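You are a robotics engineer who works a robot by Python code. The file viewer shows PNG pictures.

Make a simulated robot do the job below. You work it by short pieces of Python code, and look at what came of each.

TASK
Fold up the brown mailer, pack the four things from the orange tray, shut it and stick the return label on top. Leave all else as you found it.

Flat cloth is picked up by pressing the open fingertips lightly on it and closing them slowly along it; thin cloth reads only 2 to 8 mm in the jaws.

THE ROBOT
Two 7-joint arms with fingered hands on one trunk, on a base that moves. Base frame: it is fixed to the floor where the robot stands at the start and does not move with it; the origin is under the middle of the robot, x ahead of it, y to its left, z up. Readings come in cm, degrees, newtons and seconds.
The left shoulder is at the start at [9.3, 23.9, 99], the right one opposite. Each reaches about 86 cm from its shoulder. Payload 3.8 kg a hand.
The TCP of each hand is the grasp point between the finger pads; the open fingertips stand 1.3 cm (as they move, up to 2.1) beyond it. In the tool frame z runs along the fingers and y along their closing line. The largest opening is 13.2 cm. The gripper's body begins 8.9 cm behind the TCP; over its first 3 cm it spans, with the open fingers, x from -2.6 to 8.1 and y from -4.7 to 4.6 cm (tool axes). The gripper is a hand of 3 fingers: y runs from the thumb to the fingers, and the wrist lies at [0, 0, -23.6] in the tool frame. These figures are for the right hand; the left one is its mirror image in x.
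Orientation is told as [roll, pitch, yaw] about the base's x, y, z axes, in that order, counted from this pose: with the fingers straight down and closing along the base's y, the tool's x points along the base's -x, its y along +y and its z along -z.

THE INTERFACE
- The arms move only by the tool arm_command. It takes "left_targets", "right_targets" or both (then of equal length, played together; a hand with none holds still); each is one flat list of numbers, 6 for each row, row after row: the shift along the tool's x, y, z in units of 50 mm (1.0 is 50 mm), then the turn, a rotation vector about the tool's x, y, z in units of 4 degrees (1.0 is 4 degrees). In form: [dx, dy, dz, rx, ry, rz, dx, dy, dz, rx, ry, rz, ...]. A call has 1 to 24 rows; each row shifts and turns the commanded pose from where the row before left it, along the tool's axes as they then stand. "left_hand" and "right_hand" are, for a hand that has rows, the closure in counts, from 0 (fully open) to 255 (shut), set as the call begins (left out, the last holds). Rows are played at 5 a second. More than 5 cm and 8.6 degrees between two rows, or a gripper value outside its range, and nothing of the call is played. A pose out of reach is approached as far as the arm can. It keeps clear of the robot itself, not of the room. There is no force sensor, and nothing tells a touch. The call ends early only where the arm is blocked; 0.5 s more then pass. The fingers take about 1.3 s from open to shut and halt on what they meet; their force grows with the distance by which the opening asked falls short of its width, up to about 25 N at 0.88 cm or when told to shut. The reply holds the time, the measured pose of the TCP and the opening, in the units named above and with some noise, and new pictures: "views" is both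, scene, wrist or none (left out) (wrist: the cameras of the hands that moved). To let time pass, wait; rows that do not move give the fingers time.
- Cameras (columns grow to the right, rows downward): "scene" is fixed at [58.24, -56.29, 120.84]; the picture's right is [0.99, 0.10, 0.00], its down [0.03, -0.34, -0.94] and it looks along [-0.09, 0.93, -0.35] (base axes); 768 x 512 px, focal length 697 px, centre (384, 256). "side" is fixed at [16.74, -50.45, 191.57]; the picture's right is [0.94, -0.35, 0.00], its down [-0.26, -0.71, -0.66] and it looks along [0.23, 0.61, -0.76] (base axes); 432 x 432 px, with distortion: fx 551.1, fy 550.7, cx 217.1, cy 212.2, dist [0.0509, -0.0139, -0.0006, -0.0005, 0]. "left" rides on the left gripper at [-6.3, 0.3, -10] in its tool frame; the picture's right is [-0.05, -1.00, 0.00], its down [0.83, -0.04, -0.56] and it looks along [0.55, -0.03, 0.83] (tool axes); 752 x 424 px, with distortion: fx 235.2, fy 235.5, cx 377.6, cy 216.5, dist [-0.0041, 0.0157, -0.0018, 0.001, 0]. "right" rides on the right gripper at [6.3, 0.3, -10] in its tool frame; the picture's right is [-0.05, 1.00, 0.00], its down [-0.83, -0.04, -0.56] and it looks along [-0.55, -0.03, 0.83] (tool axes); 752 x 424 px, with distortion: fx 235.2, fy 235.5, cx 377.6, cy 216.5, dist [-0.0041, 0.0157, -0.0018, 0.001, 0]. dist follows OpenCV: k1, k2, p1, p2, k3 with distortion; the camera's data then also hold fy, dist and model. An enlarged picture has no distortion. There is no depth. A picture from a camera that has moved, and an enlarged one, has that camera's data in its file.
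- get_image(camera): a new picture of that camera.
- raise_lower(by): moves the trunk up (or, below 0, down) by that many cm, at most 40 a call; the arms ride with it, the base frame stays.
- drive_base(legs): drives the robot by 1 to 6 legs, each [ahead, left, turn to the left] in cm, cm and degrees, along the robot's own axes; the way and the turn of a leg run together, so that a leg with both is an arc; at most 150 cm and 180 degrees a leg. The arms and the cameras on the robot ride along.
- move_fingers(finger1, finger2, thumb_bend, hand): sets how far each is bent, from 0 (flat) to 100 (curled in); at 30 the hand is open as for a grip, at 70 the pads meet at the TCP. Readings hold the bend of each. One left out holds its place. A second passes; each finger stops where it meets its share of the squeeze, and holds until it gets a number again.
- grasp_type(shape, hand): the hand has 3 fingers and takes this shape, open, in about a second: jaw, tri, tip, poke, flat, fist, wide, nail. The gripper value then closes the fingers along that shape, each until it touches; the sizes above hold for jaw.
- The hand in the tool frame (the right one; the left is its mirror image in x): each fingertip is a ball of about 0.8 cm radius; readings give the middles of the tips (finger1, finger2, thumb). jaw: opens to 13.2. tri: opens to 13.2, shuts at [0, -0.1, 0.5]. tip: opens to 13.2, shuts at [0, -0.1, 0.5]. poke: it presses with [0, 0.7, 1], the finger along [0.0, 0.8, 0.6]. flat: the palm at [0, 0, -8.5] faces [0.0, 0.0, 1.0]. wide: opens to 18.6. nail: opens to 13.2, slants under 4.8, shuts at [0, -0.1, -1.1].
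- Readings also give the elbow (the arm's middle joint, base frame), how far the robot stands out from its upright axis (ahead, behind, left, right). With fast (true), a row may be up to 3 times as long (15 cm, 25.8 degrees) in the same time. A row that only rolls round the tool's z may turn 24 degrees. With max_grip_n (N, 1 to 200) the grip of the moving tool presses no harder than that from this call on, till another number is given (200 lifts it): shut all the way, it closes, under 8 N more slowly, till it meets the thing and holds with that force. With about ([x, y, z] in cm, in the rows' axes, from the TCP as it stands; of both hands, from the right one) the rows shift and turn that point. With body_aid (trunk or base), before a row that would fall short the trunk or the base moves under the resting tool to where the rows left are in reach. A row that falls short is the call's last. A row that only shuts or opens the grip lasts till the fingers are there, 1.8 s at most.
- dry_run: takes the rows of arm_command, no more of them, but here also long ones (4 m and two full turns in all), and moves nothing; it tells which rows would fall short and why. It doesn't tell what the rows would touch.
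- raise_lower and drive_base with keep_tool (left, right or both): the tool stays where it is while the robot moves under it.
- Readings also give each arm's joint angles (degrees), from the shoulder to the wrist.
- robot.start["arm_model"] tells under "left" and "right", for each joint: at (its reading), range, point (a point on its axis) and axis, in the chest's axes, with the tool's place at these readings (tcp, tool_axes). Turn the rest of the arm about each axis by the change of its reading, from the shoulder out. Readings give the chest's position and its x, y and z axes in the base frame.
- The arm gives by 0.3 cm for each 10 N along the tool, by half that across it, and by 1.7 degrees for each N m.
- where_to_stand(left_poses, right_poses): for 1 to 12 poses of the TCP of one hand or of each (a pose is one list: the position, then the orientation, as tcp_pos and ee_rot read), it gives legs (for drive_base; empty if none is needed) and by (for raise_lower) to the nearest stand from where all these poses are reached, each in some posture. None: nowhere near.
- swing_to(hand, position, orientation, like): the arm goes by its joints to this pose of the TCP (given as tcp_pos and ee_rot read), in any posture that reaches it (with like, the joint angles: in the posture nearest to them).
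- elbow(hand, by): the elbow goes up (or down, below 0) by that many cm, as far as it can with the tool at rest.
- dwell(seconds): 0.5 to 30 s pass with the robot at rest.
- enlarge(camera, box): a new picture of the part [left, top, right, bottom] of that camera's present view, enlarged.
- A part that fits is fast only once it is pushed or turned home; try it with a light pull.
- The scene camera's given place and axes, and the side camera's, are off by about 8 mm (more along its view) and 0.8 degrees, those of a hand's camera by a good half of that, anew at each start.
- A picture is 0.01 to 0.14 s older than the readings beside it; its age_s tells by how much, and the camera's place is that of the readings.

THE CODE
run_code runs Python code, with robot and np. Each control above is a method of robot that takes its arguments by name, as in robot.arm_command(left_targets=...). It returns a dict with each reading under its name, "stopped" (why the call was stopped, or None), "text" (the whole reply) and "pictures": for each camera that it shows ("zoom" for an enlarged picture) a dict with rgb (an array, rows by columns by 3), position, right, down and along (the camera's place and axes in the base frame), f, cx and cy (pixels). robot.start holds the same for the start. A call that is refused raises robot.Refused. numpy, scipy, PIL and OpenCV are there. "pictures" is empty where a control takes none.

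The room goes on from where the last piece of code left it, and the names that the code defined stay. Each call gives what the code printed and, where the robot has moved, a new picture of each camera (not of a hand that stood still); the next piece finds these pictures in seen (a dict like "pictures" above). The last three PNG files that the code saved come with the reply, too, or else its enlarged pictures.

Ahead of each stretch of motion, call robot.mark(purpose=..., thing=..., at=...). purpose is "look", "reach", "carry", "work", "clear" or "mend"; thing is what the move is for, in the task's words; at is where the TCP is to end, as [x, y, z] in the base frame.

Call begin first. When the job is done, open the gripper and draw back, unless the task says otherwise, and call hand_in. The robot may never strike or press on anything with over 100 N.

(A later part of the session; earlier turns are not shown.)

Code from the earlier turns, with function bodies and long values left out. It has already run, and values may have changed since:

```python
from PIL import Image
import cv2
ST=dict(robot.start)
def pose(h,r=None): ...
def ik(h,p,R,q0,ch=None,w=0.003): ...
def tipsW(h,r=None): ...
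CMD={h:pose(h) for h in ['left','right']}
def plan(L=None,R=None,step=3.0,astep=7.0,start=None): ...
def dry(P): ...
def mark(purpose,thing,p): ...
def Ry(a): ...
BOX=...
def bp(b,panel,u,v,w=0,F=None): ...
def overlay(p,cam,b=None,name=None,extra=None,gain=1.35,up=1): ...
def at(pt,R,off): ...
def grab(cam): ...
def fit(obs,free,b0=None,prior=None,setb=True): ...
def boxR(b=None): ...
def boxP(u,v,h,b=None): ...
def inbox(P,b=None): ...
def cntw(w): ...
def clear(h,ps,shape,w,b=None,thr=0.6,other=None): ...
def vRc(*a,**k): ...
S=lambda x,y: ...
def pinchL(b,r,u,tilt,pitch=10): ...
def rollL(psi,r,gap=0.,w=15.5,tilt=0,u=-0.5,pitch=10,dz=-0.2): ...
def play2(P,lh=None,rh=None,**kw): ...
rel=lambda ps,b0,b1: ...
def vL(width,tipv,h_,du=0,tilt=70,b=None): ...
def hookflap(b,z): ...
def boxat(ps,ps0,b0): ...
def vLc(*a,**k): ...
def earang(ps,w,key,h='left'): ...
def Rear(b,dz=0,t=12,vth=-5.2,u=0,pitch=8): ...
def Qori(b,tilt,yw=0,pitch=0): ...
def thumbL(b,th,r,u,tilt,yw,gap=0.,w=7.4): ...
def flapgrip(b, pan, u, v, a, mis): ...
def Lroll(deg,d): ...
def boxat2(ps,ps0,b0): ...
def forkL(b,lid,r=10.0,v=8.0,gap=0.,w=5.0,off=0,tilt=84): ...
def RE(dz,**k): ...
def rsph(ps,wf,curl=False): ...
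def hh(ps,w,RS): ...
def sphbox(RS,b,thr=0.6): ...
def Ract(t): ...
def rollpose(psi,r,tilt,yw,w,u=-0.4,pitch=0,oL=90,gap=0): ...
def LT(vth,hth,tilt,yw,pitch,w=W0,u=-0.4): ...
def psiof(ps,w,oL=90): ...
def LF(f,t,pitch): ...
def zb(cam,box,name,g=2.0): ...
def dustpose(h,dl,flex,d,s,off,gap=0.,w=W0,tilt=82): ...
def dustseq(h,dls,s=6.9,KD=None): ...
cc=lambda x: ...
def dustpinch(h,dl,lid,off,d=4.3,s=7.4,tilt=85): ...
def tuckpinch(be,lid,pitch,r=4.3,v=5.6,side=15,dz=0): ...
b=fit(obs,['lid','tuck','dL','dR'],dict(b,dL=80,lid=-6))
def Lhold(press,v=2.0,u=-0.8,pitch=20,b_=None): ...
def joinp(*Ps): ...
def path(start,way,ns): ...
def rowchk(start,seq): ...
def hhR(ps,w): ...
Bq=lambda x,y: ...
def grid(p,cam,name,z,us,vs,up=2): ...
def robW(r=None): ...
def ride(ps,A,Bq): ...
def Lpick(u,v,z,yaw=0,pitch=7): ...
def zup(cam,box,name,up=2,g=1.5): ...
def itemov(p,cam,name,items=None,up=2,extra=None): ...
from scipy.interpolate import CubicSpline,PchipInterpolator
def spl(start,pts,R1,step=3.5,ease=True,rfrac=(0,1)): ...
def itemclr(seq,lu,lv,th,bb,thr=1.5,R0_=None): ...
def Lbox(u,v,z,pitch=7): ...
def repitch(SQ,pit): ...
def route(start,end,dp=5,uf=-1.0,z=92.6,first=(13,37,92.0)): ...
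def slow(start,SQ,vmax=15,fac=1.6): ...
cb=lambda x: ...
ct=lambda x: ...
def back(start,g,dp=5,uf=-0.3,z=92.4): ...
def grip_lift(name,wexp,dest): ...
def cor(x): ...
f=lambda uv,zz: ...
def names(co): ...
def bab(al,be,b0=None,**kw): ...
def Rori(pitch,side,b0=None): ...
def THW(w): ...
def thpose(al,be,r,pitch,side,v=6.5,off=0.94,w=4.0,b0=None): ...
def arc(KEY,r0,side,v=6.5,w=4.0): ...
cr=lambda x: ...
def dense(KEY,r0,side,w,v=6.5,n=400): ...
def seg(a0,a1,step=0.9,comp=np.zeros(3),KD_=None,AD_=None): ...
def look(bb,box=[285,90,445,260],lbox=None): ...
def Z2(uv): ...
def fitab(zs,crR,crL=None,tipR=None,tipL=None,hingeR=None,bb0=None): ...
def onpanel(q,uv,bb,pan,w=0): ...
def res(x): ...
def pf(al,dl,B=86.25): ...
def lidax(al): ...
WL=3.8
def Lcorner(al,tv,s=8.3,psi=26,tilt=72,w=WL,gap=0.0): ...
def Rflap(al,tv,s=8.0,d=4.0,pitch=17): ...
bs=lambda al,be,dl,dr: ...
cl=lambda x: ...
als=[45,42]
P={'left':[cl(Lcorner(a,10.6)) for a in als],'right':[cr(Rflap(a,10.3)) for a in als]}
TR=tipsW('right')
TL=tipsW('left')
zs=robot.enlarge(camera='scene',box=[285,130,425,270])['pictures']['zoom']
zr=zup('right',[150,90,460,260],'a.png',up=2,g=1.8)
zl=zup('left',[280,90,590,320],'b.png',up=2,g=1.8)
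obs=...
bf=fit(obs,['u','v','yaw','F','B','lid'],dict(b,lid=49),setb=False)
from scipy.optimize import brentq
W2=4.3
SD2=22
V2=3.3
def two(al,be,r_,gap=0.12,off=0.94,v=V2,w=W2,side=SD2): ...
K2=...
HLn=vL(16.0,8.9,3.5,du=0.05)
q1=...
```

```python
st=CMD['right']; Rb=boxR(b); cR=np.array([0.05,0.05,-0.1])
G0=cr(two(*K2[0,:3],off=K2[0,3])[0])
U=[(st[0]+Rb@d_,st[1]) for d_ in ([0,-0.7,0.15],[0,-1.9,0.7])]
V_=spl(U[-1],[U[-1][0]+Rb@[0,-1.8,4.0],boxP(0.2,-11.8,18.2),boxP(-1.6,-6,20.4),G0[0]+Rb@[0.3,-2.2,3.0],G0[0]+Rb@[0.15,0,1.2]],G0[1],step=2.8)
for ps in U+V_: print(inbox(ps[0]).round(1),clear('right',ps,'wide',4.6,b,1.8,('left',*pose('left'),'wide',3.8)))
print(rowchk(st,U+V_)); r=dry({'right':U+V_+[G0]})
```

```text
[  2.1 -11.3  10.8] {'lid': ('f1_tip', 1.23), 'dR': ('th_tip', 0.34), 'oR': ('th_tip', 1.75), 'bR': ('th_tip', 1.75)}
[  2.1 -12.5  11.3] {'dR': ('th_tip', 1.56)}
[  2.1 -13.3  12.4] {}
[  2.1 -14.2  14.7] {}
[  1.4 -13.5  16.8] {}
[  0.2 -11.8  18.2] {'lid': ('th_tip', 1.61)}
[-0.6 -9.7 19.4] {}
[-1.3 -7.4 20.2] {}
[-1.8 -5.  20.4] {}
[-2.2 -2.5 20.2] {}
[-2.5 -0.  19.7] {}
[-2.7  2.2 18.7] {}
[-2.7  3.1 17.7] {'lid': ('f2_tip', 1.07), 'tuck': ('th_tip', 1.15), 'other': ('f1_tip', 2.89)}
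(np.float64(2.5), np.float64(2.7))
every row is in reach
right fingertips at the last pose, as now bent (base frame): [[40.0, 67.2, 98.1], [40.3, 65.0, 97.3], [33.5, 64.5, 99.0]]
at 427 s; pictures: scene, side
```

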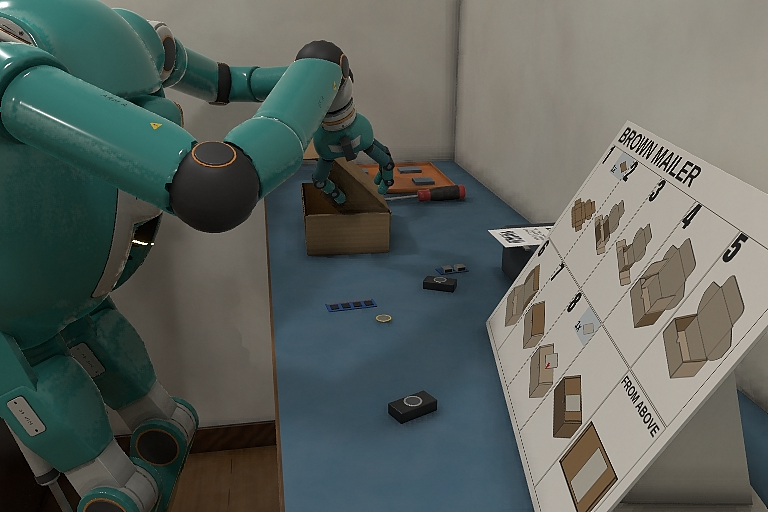

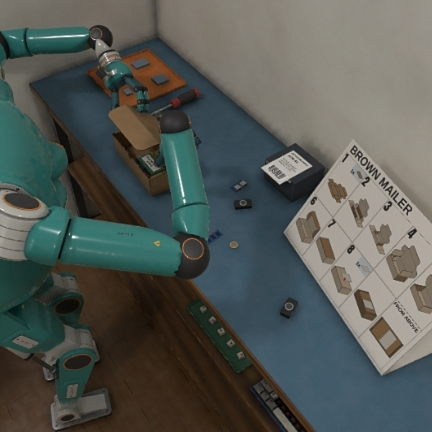

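```python
mark('reach','tuck of the brown mailer',G0[0])
r=play2({'right':U+V_[:2]},quiet=True)
r=play2({'right':V_[2:]+[(G0[0]+Rb@[0.05,0,0.4],G0[1]),G0]},rh=cntw(W2))
TR=tipsW('right'); H,l_,m_,v_=lidax(44.3); print(inbox(TR).round(2).tolist(),'finger m',((TR[:2]-H)@m_).round(2),'s',((TR[:2]-H)@l_).round(2))
zs=robot.enlarge(camera='scene',box=[275,110,425,270])['pictures']['zoom']; overlay(zs,'scene',b,'a.png',up=2,gain=1.7,extra=TR)
zl=zup('left',[180,0,600,320],'b.png',up=2,g=1.8)
```

```text
left p [ 3.75 11.03 93.67] z [-0.08 -0.85 -0.52] y [ 0.59 -0.46  0.67] w 3.88 q [ 12.  74.   6. 113. 126. -66. -27.] elb [-19.  48. 104.]
right p [ 0.28  4.51 98.64] z [-0.14  0.38 -0.91] y [ 0.99 -0.04 -0.16] w 4.41 q [100.  13. -51.  82.  91. -93.  77.] elb [ -9. -30. 110.]
 err right [-0.06 -0.06 -0.04] 0.2
[[-0.05, 4.33, 15.9], [-0.09, 2.12, 15.1], [-6.03, 3.23, 16.6]] finger m [1.6  1.01] s [11.54 11.01]
at 431 s; pictures: scene, right, side, a.png, b.png
```

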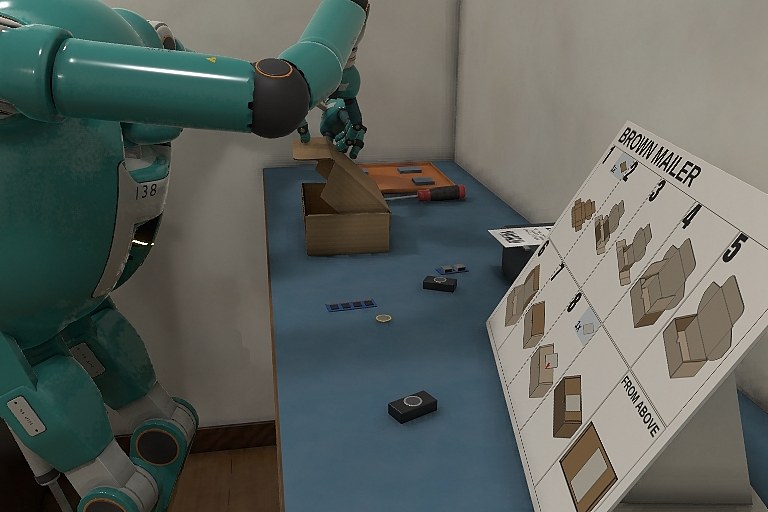

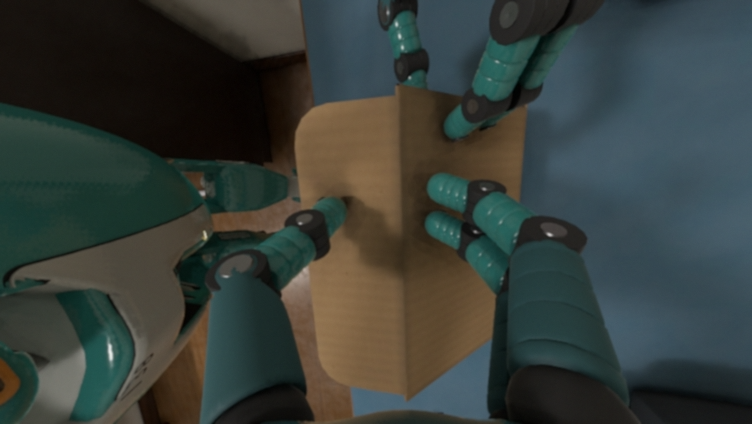

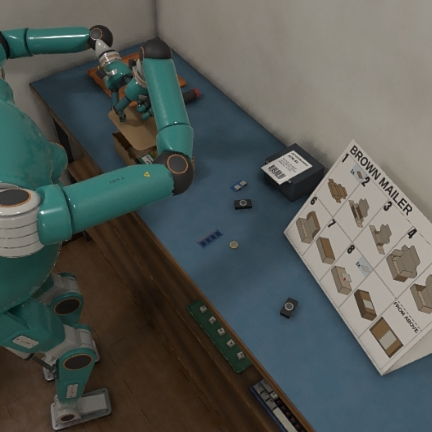

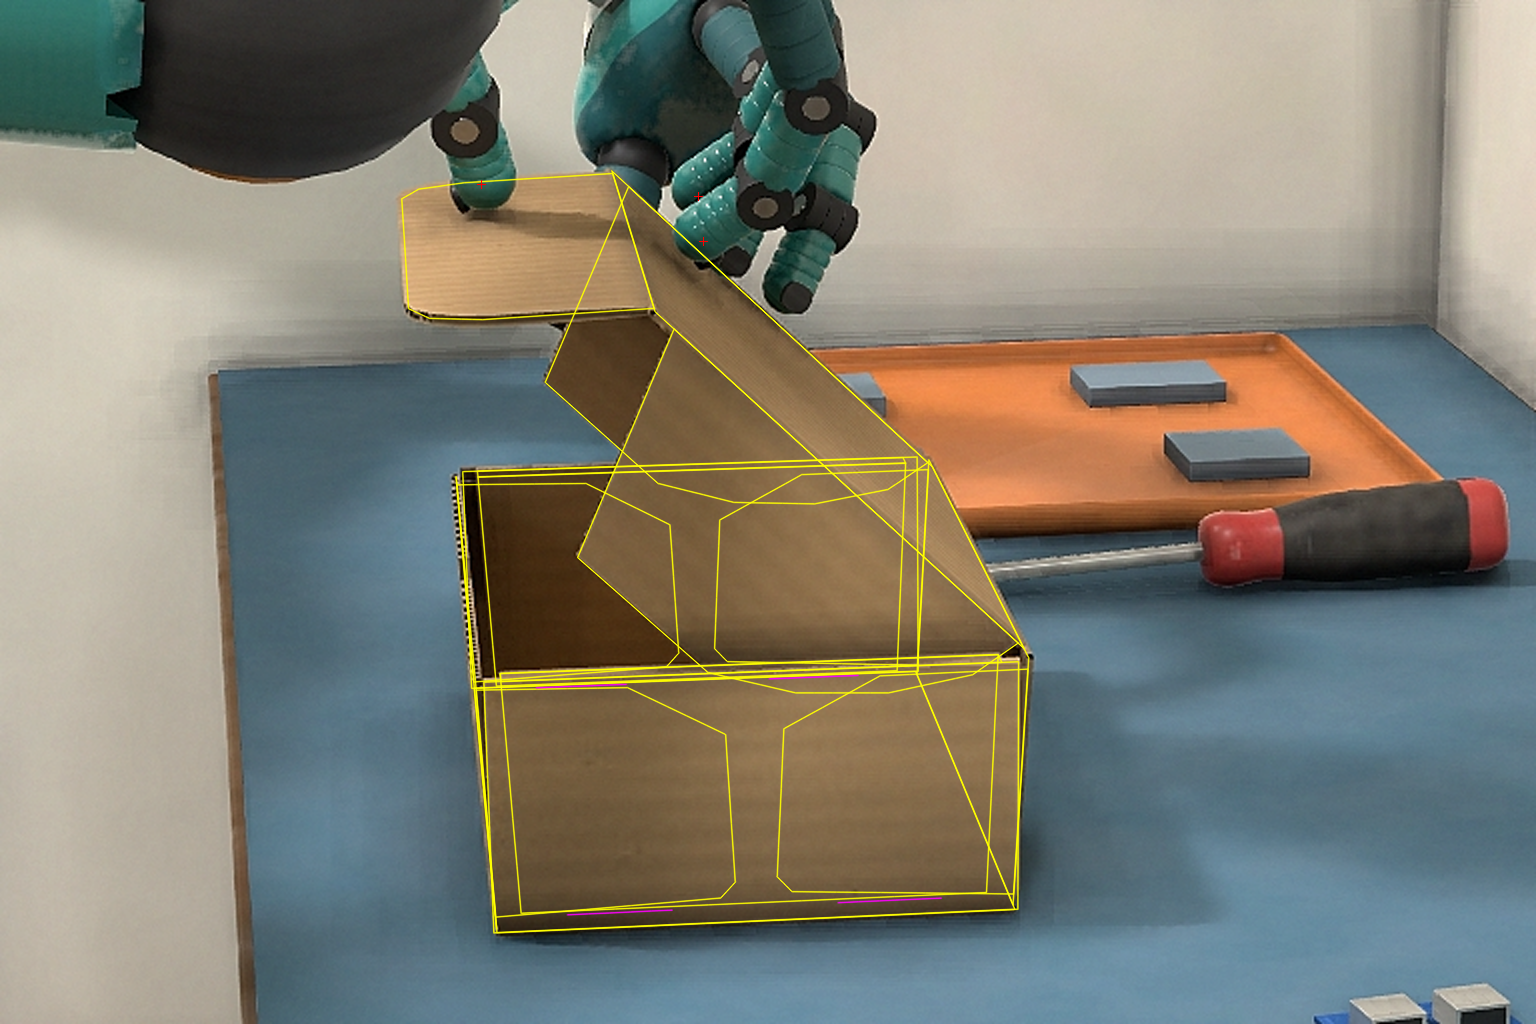

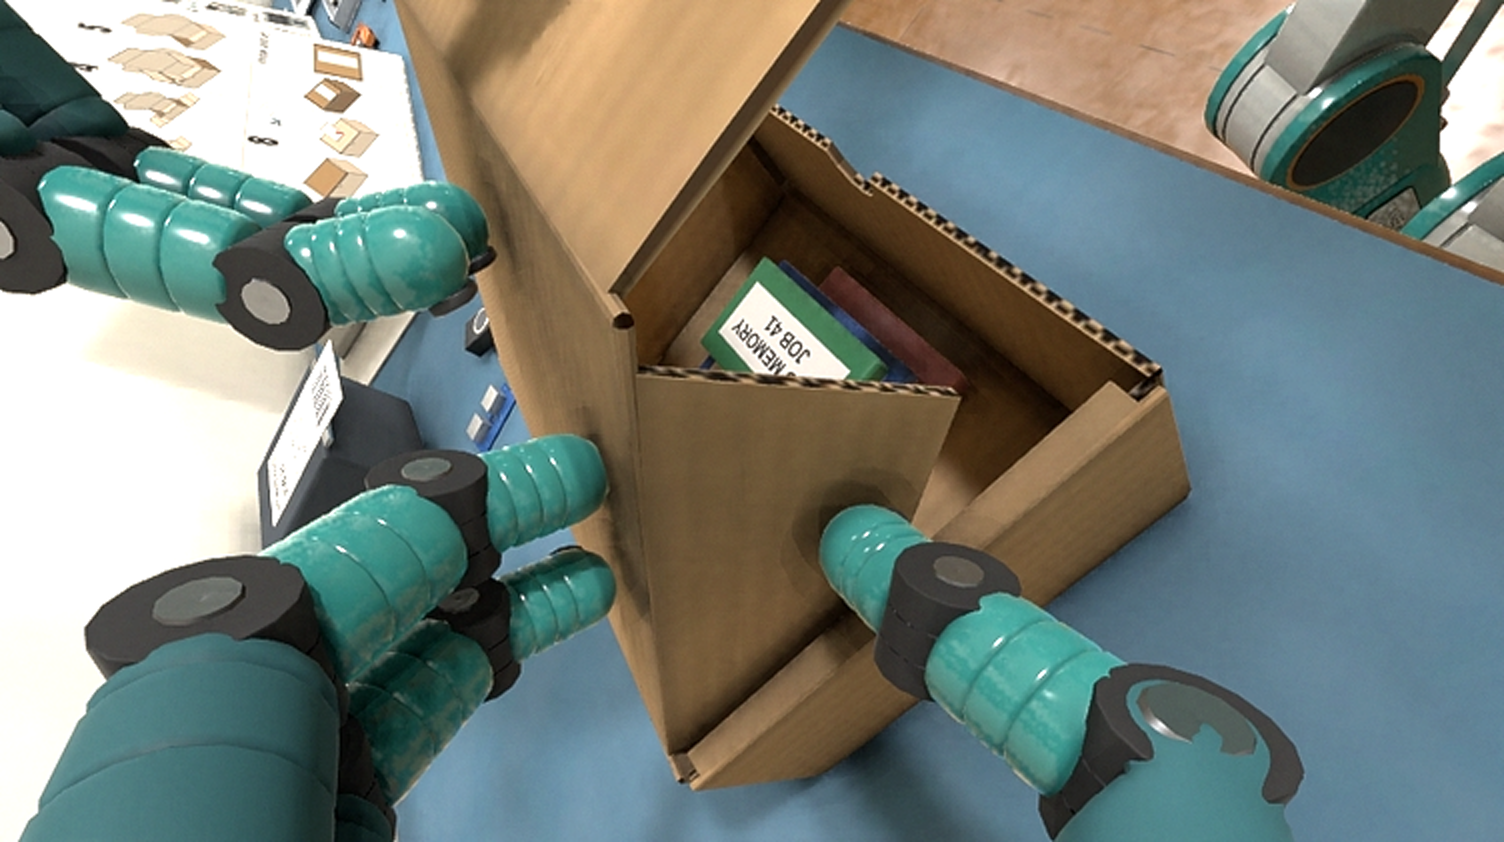

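```python
st=CMD['left']; H,l_,m_,v_=lidax(44.3)
HL=vL(16.0,8.75,3.5,du=0.05); HLc=(HL[0]+[0.2,0.1,0.0],HL[1]); PRE=(HLc[0]-HL[1][:,2]*4.2,HL[1])
U=[(st[0]+d_,st[1]) for d_ in (0.35*m_+0.35*v_,0.8*m_+1.2*v_,1.1*m_+2.8*v_)]
V_=spl(U[-1],[U[-1][0]+[0,2.4,-1.2],PRE[0]+[0,2.0,2.0],PRE[0]],PRE[1],step=1.6,ease=False)
IN=plan([HLc],None,step=1.3,start={'left':PRE})['left']
wl=[WL]*3+list(np.minimum(WL+2.6*np.arange(1,len(V_)+len(IN)+1),18))
for ps,w_ in zip(U+V_+IN,wl): print(inbox(ps[0]).round(1),round(w_,1),{k:v for k,v in clear('left',ps,'wide',w_,b,1.6,('right',*pose('right'),'wide',W2)).items() if k[0] not in 'ebi'})
print(rowchk(st,U+V_+IN)); r=dry({'left':U+V_+IN})
```

```text
[ 0.6 10.2 11.7] 3.8 {'lid': ('f1_tip', 0.11), 'dL': ('th_tip', 0.23), 'other': ('f1_tip', 2.86)}
[ 0.9 11.  12.1] 3.8 {'lid': ('f1_tip', 0.56), 'dL': ('f1_tip', 0.66)}
[ 1.1 12.6 12.3] 3.8 {'lid': ('f1_tip', 1.12), 'dL': ('f1_tip', 1.14)}
[ 1.  13.7 12. ] 6.4 {}
[ 1.  14.7 11.5] 9.0 {}
[ 0.9 15.  10.5] 11.6 {}
[ 0.7 14.9  9.4] 14.2 {}
[ 0.4 14.7  8.3] 16.8 {}
[ 0.2 14.5  7.3] 18.0 {}
[ 0.2 14.1  6.2] 18.0 {}
[ 0.2 13.3  5.4] 18.0 {}
[ 0.2 12.4  4.8] 18.0 {}
[ 0.2 11.4  4.4] 18.0 {}
[ 0.2 10.4  4.1] 18.0 {}
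[0.2 9.4 3.7] 18.0 {'F': ('th_d', 1.15), 'B': ('f1_d', 1.27), 'oL': ('th_d', 1.01)}
[0.2 8.5 3.4] 18.0 {'F': ('th_d', 0.59), 'B': ('f1_m', 0.83), 'lid': ('f1_d', 1.44), 'oL': ('th_d', 0.58)}
(np.float64(1.6), np.float64(6.0))
every row is in reach
left fingertips at the last pose, as now bent (base frame): [[41.6, 70.6, 86.5], [41.4, 71.4, 84.2], [36.1, 69.9, 85.4]]
at 431 s; pictures: scene, side
```

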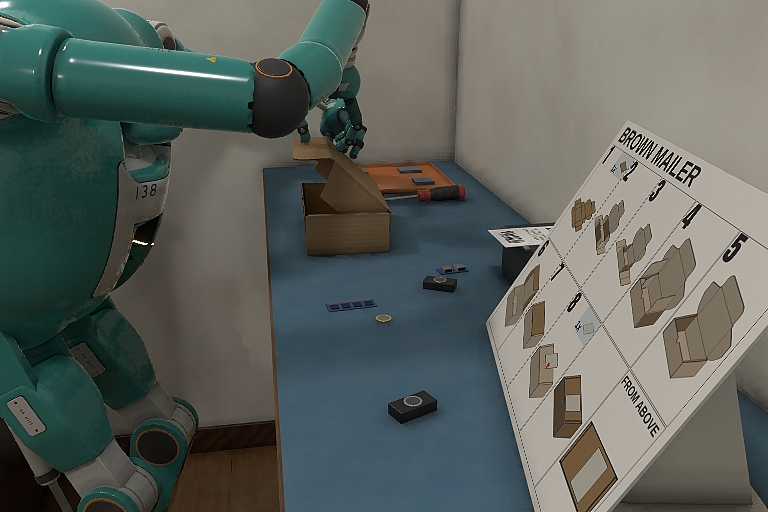

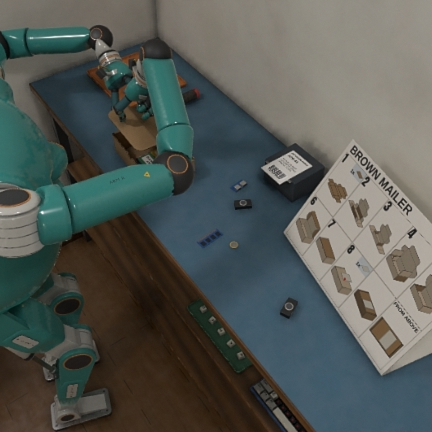

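```python
mark('clear','lid of the brown mailer',U[-1][0])
r=play2({'left':U},quiet=True)
zs=robot.enlarge(camera='scene',box=[275,110,425,270])['pictures']['zoom']; overlay(zs,'scene',b,'a.png',up=2,gain=1.7,extra=tipsW('right'))
```

```text
at 432 s; pictures: scene, left, side, a.png
```

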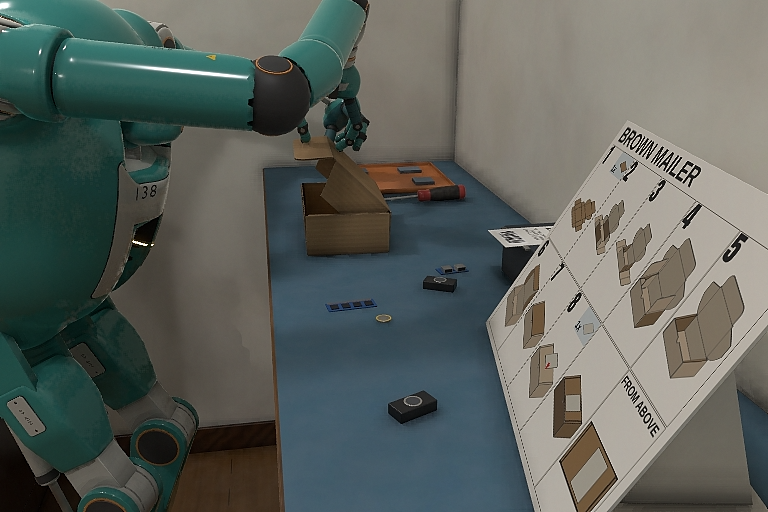

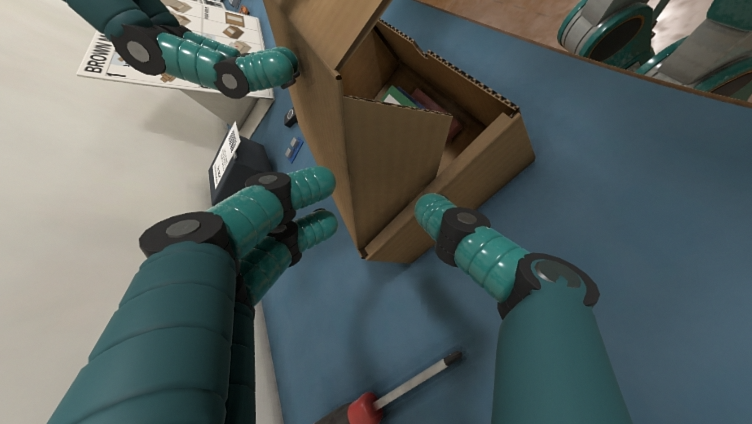

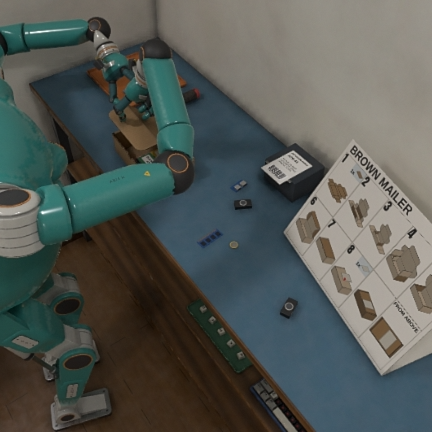

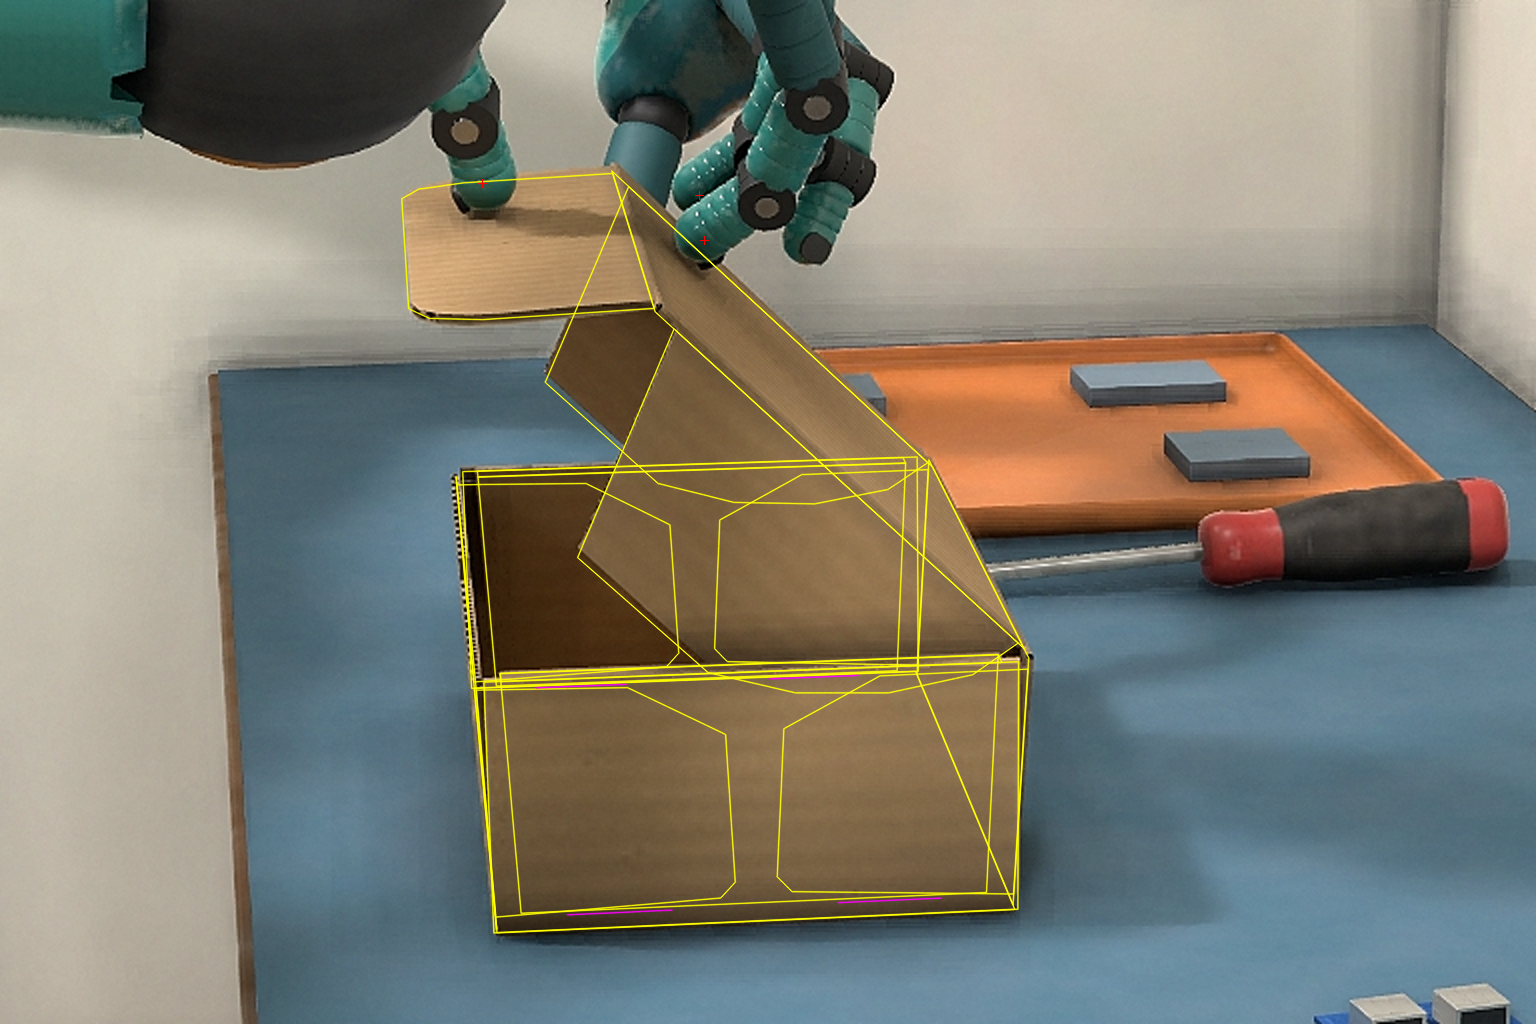

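```python
mark('reach','brown mailer',HLc[0])
r=play2({'left':V_+IN},lh=cntw(18.0),quiet=True); print(inbox(tipsW('left')).round(2).tolist())
mark('work','brown mailer',HLc[0])
r=play2({'left':[HLc]},lh=255,max_grip_n=11); print(inbox(tipsW('left')).round(2).tolist())
zs=robot.enlarge(camera='scene',box=[275,110,425,270])['pictures']['zoom']; overlay(zs,'scene',b,'a.png',up=2,gain=1.7,extra=tipsW('right'))
pl=grab('left'); overlay(pl,'left',b,'b.png',up=2,gain=1.6)
```

```text
[[10.02, 8.86, 4.77], [9.99, 9.61, 2.62], [-9.79, 9.64, 3.86]]
left p [ 3.49  9.85 85.46] z [-0.04 -0.94 -0.34] y [ 1.   -0.04  0.  ] w 15.34 q [ 10.  68.  -8. 105. 136. -56.   2.] elb [-21.  46. 100.]
right p [ 0.3   4.48 98.63] z [-0.14  0.38 -0.91] y [ 0.99 -0.04 -0.16] w 4.35 q [101.  13. -52.  82.  92. -92.  77.] elb [ -9. -30. 111.]
 err left [-0.15  0.1  -0.09] 0.1
[[8.37, 8.07, 4.42], [7.86, 8.65, 1.99], [-8.54, 8.9, 3.34]]
at 438 s; pictures: scene, left, side, a.png, b.png
```

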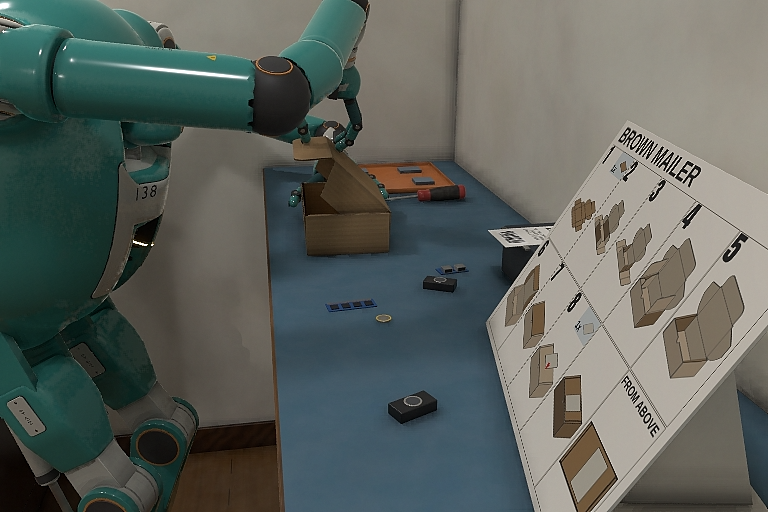

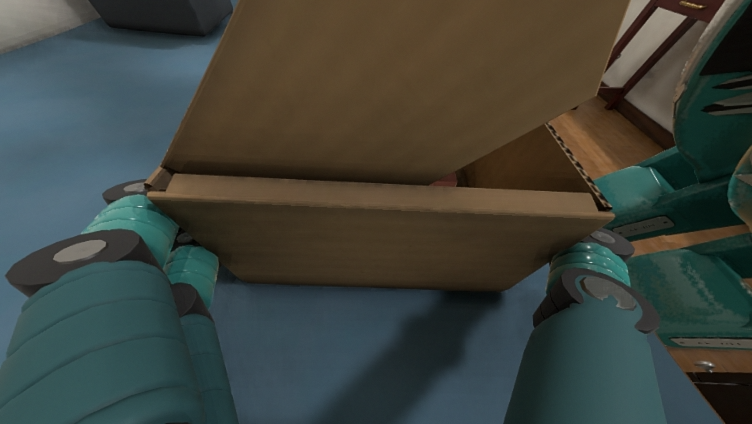

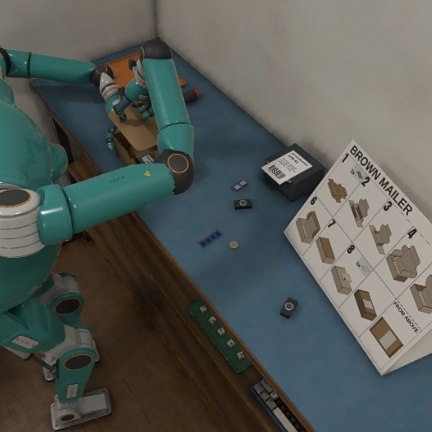

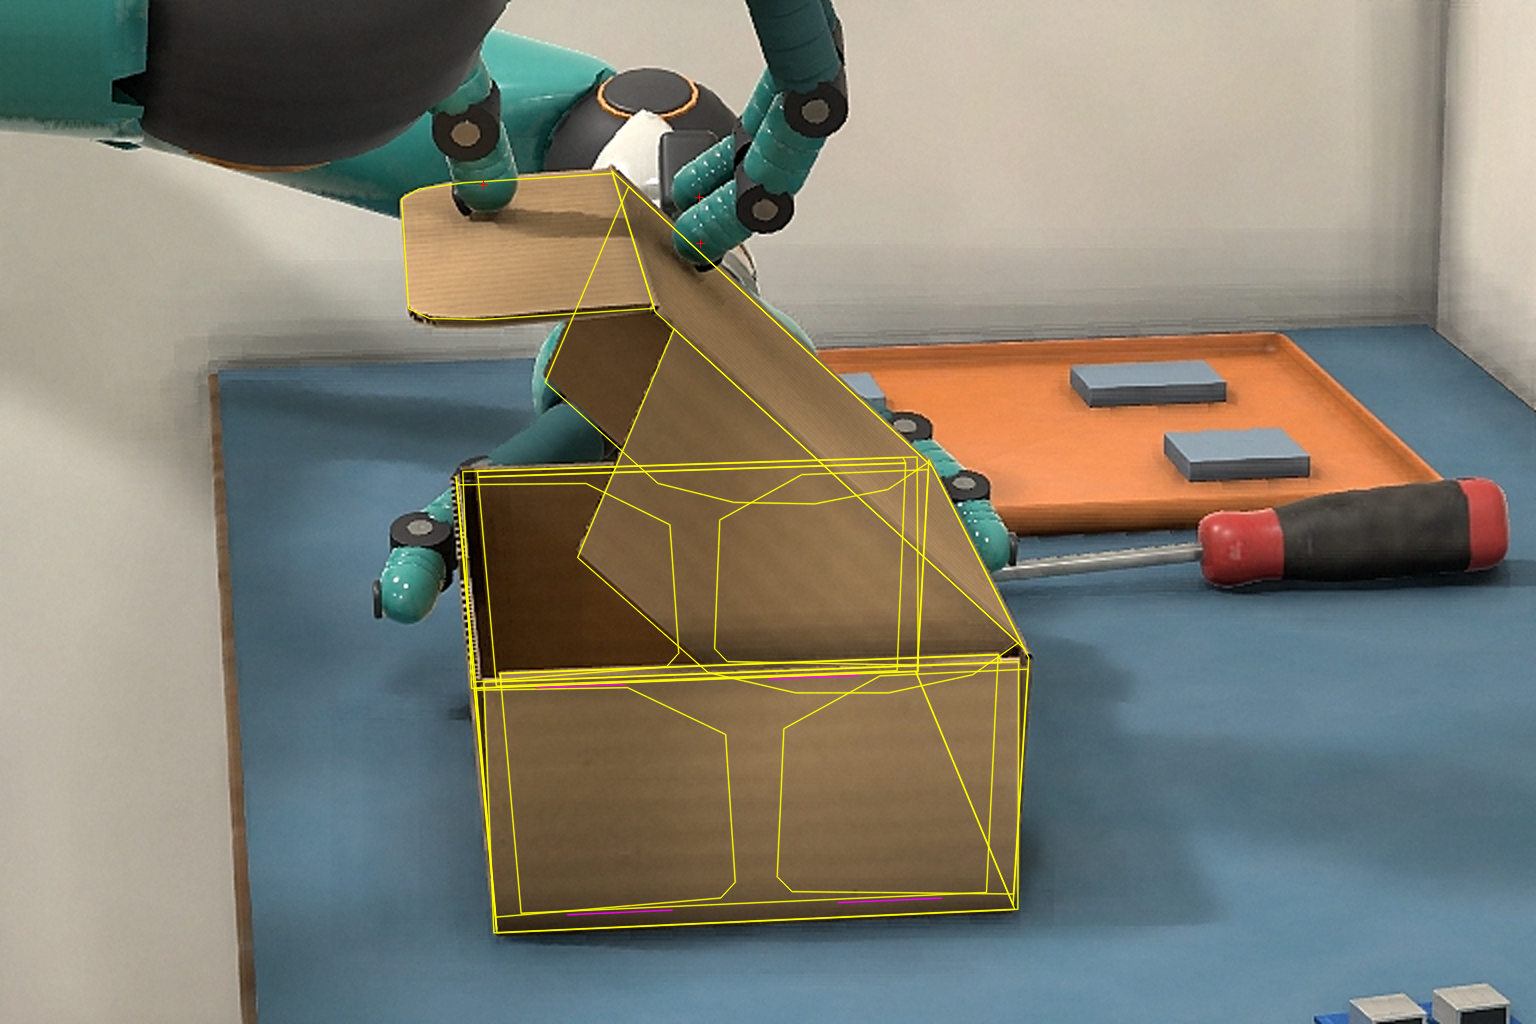

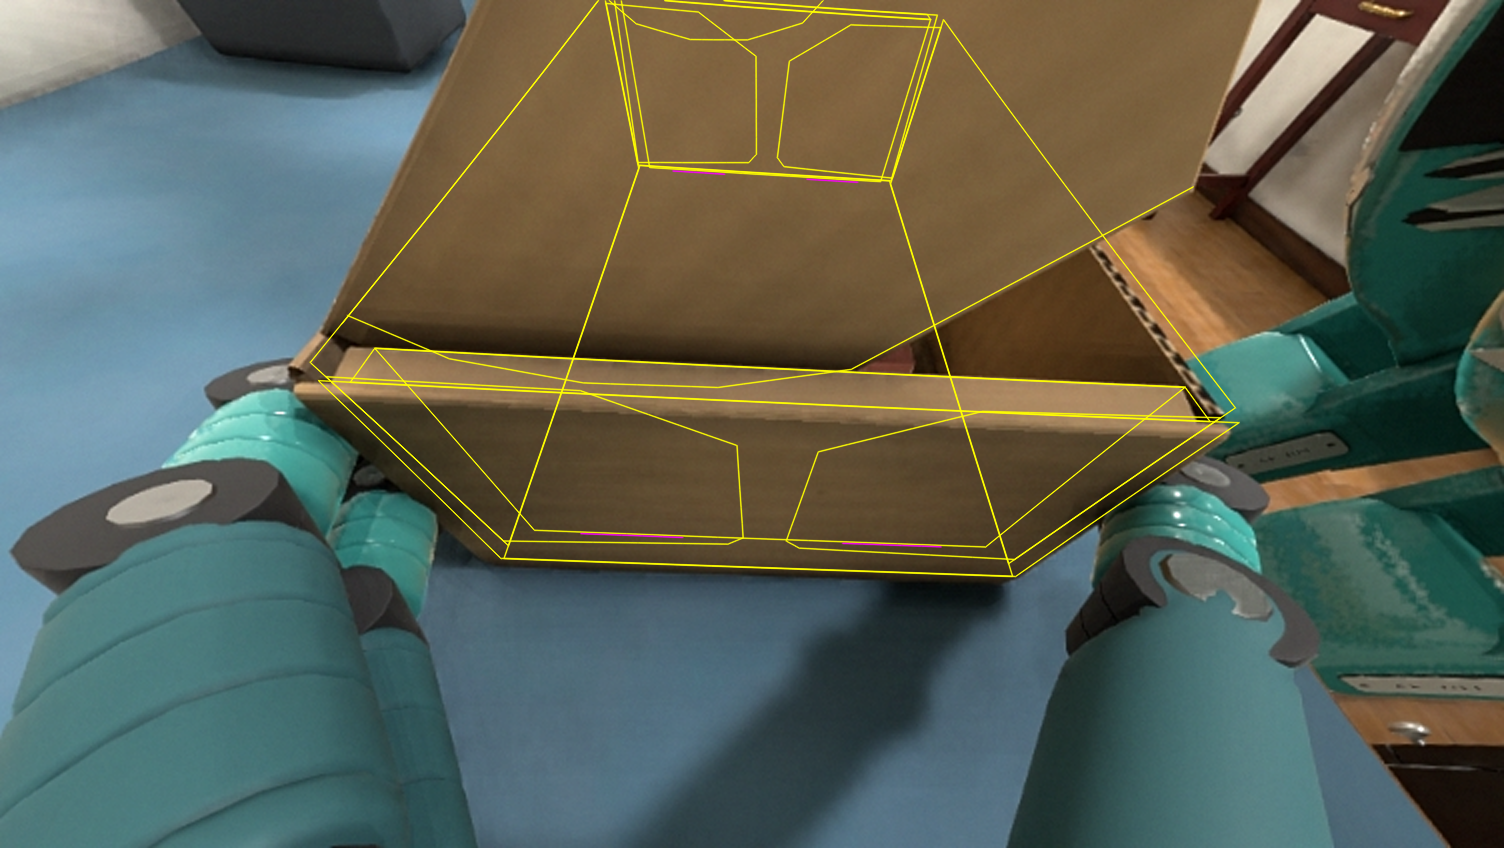

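```python
KI=PchipInterpolator(np.arange(len(K2)),K2)
def arc2(t0,t1,comp,step=0.6,K=None):
    K=K or KI; ts=np.linspace(t0,t1,120); PS=[two(*K(t)[:3],off=K(t)[3])[0] for t in ts]
    Th=np.array([p+R@THW(W2) for p,R in PS]); L=np.r_[0,np.cumsum(np.linalg.norm(np.diff(Th,axis=0),axis=1))]; n=int(np.ceil(L[-1]/step))
    return [(PS[i][0]+comp,PS[i][1]) for i in [int(np.argmin(abs(L-x))) for x in np.linspace(0,L[-1],n+1)[1:]]],bs(*K(t1)[:2],88,88)
cR=np.array([0.1,0.08,-0.1])
S1,bb=arc2(0,4.3,cR); print(len(S1),rowchk(CMD['right'],S1),KI(4.3))
mark('work','tuck of the brown mailer',S1[-1][0])
r=play2({'right':S1}); TR=tipsW('right'); print(inbox(TR).round(2).tolist(),'want',inbox(S1[-1][0]-cR+S1[-1][1]@THW(W2)).round(2))
zs=robot.enlarge(camera='scene',box=[275,140,405,265])['pictures']['zoom']; overlay(zs,'scene',bb,'a.png',up=2,gain=1.7,extra=TR)
Image.fromarray(cv2.resize(np.clip(np.asarray(zs['rgb'])*1.7,0,255).astype(np.uint8),None,fx=2,fy=2,interpolation=cv2.INTER_CUBIC)).save('b.png')
zl=zup('left',[400,20,752,260],'c.png',up=2,g=1.8)
```

```text
10 (np.float64(0.5), np.float64(4.6)) [34.1  96.77  3.57  0.89]
left p [ 3.47  9.84 85.42] z [-0.03 -0.94 -0.34] y [ 1.   -0.04  0.  ] w 14.98 q [ 10.  68.  -8. 105. 136. -56.   2.] elb [-21.  46. 100.]
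right p [-0.35  4.56 95.14] z [ 0.35  0.36 -0.86] y [ 0.93 -0.03  0.37] w 4.32 q [ 97.  19. -62. 110.  60. -83.  91.] elb [ -9. -33. 109.]
 err right [-0.23 -0.06  0.25] 0.3
[[-0.81, 4.37, 13.96], [-0.49, 2.23, 13.14], [-6.28, 3.16, 11.51]] want [-6.07  3.3  11.18]
at 440 s; pictures: scene, right, left, side, a.png, b.png, c.png
```

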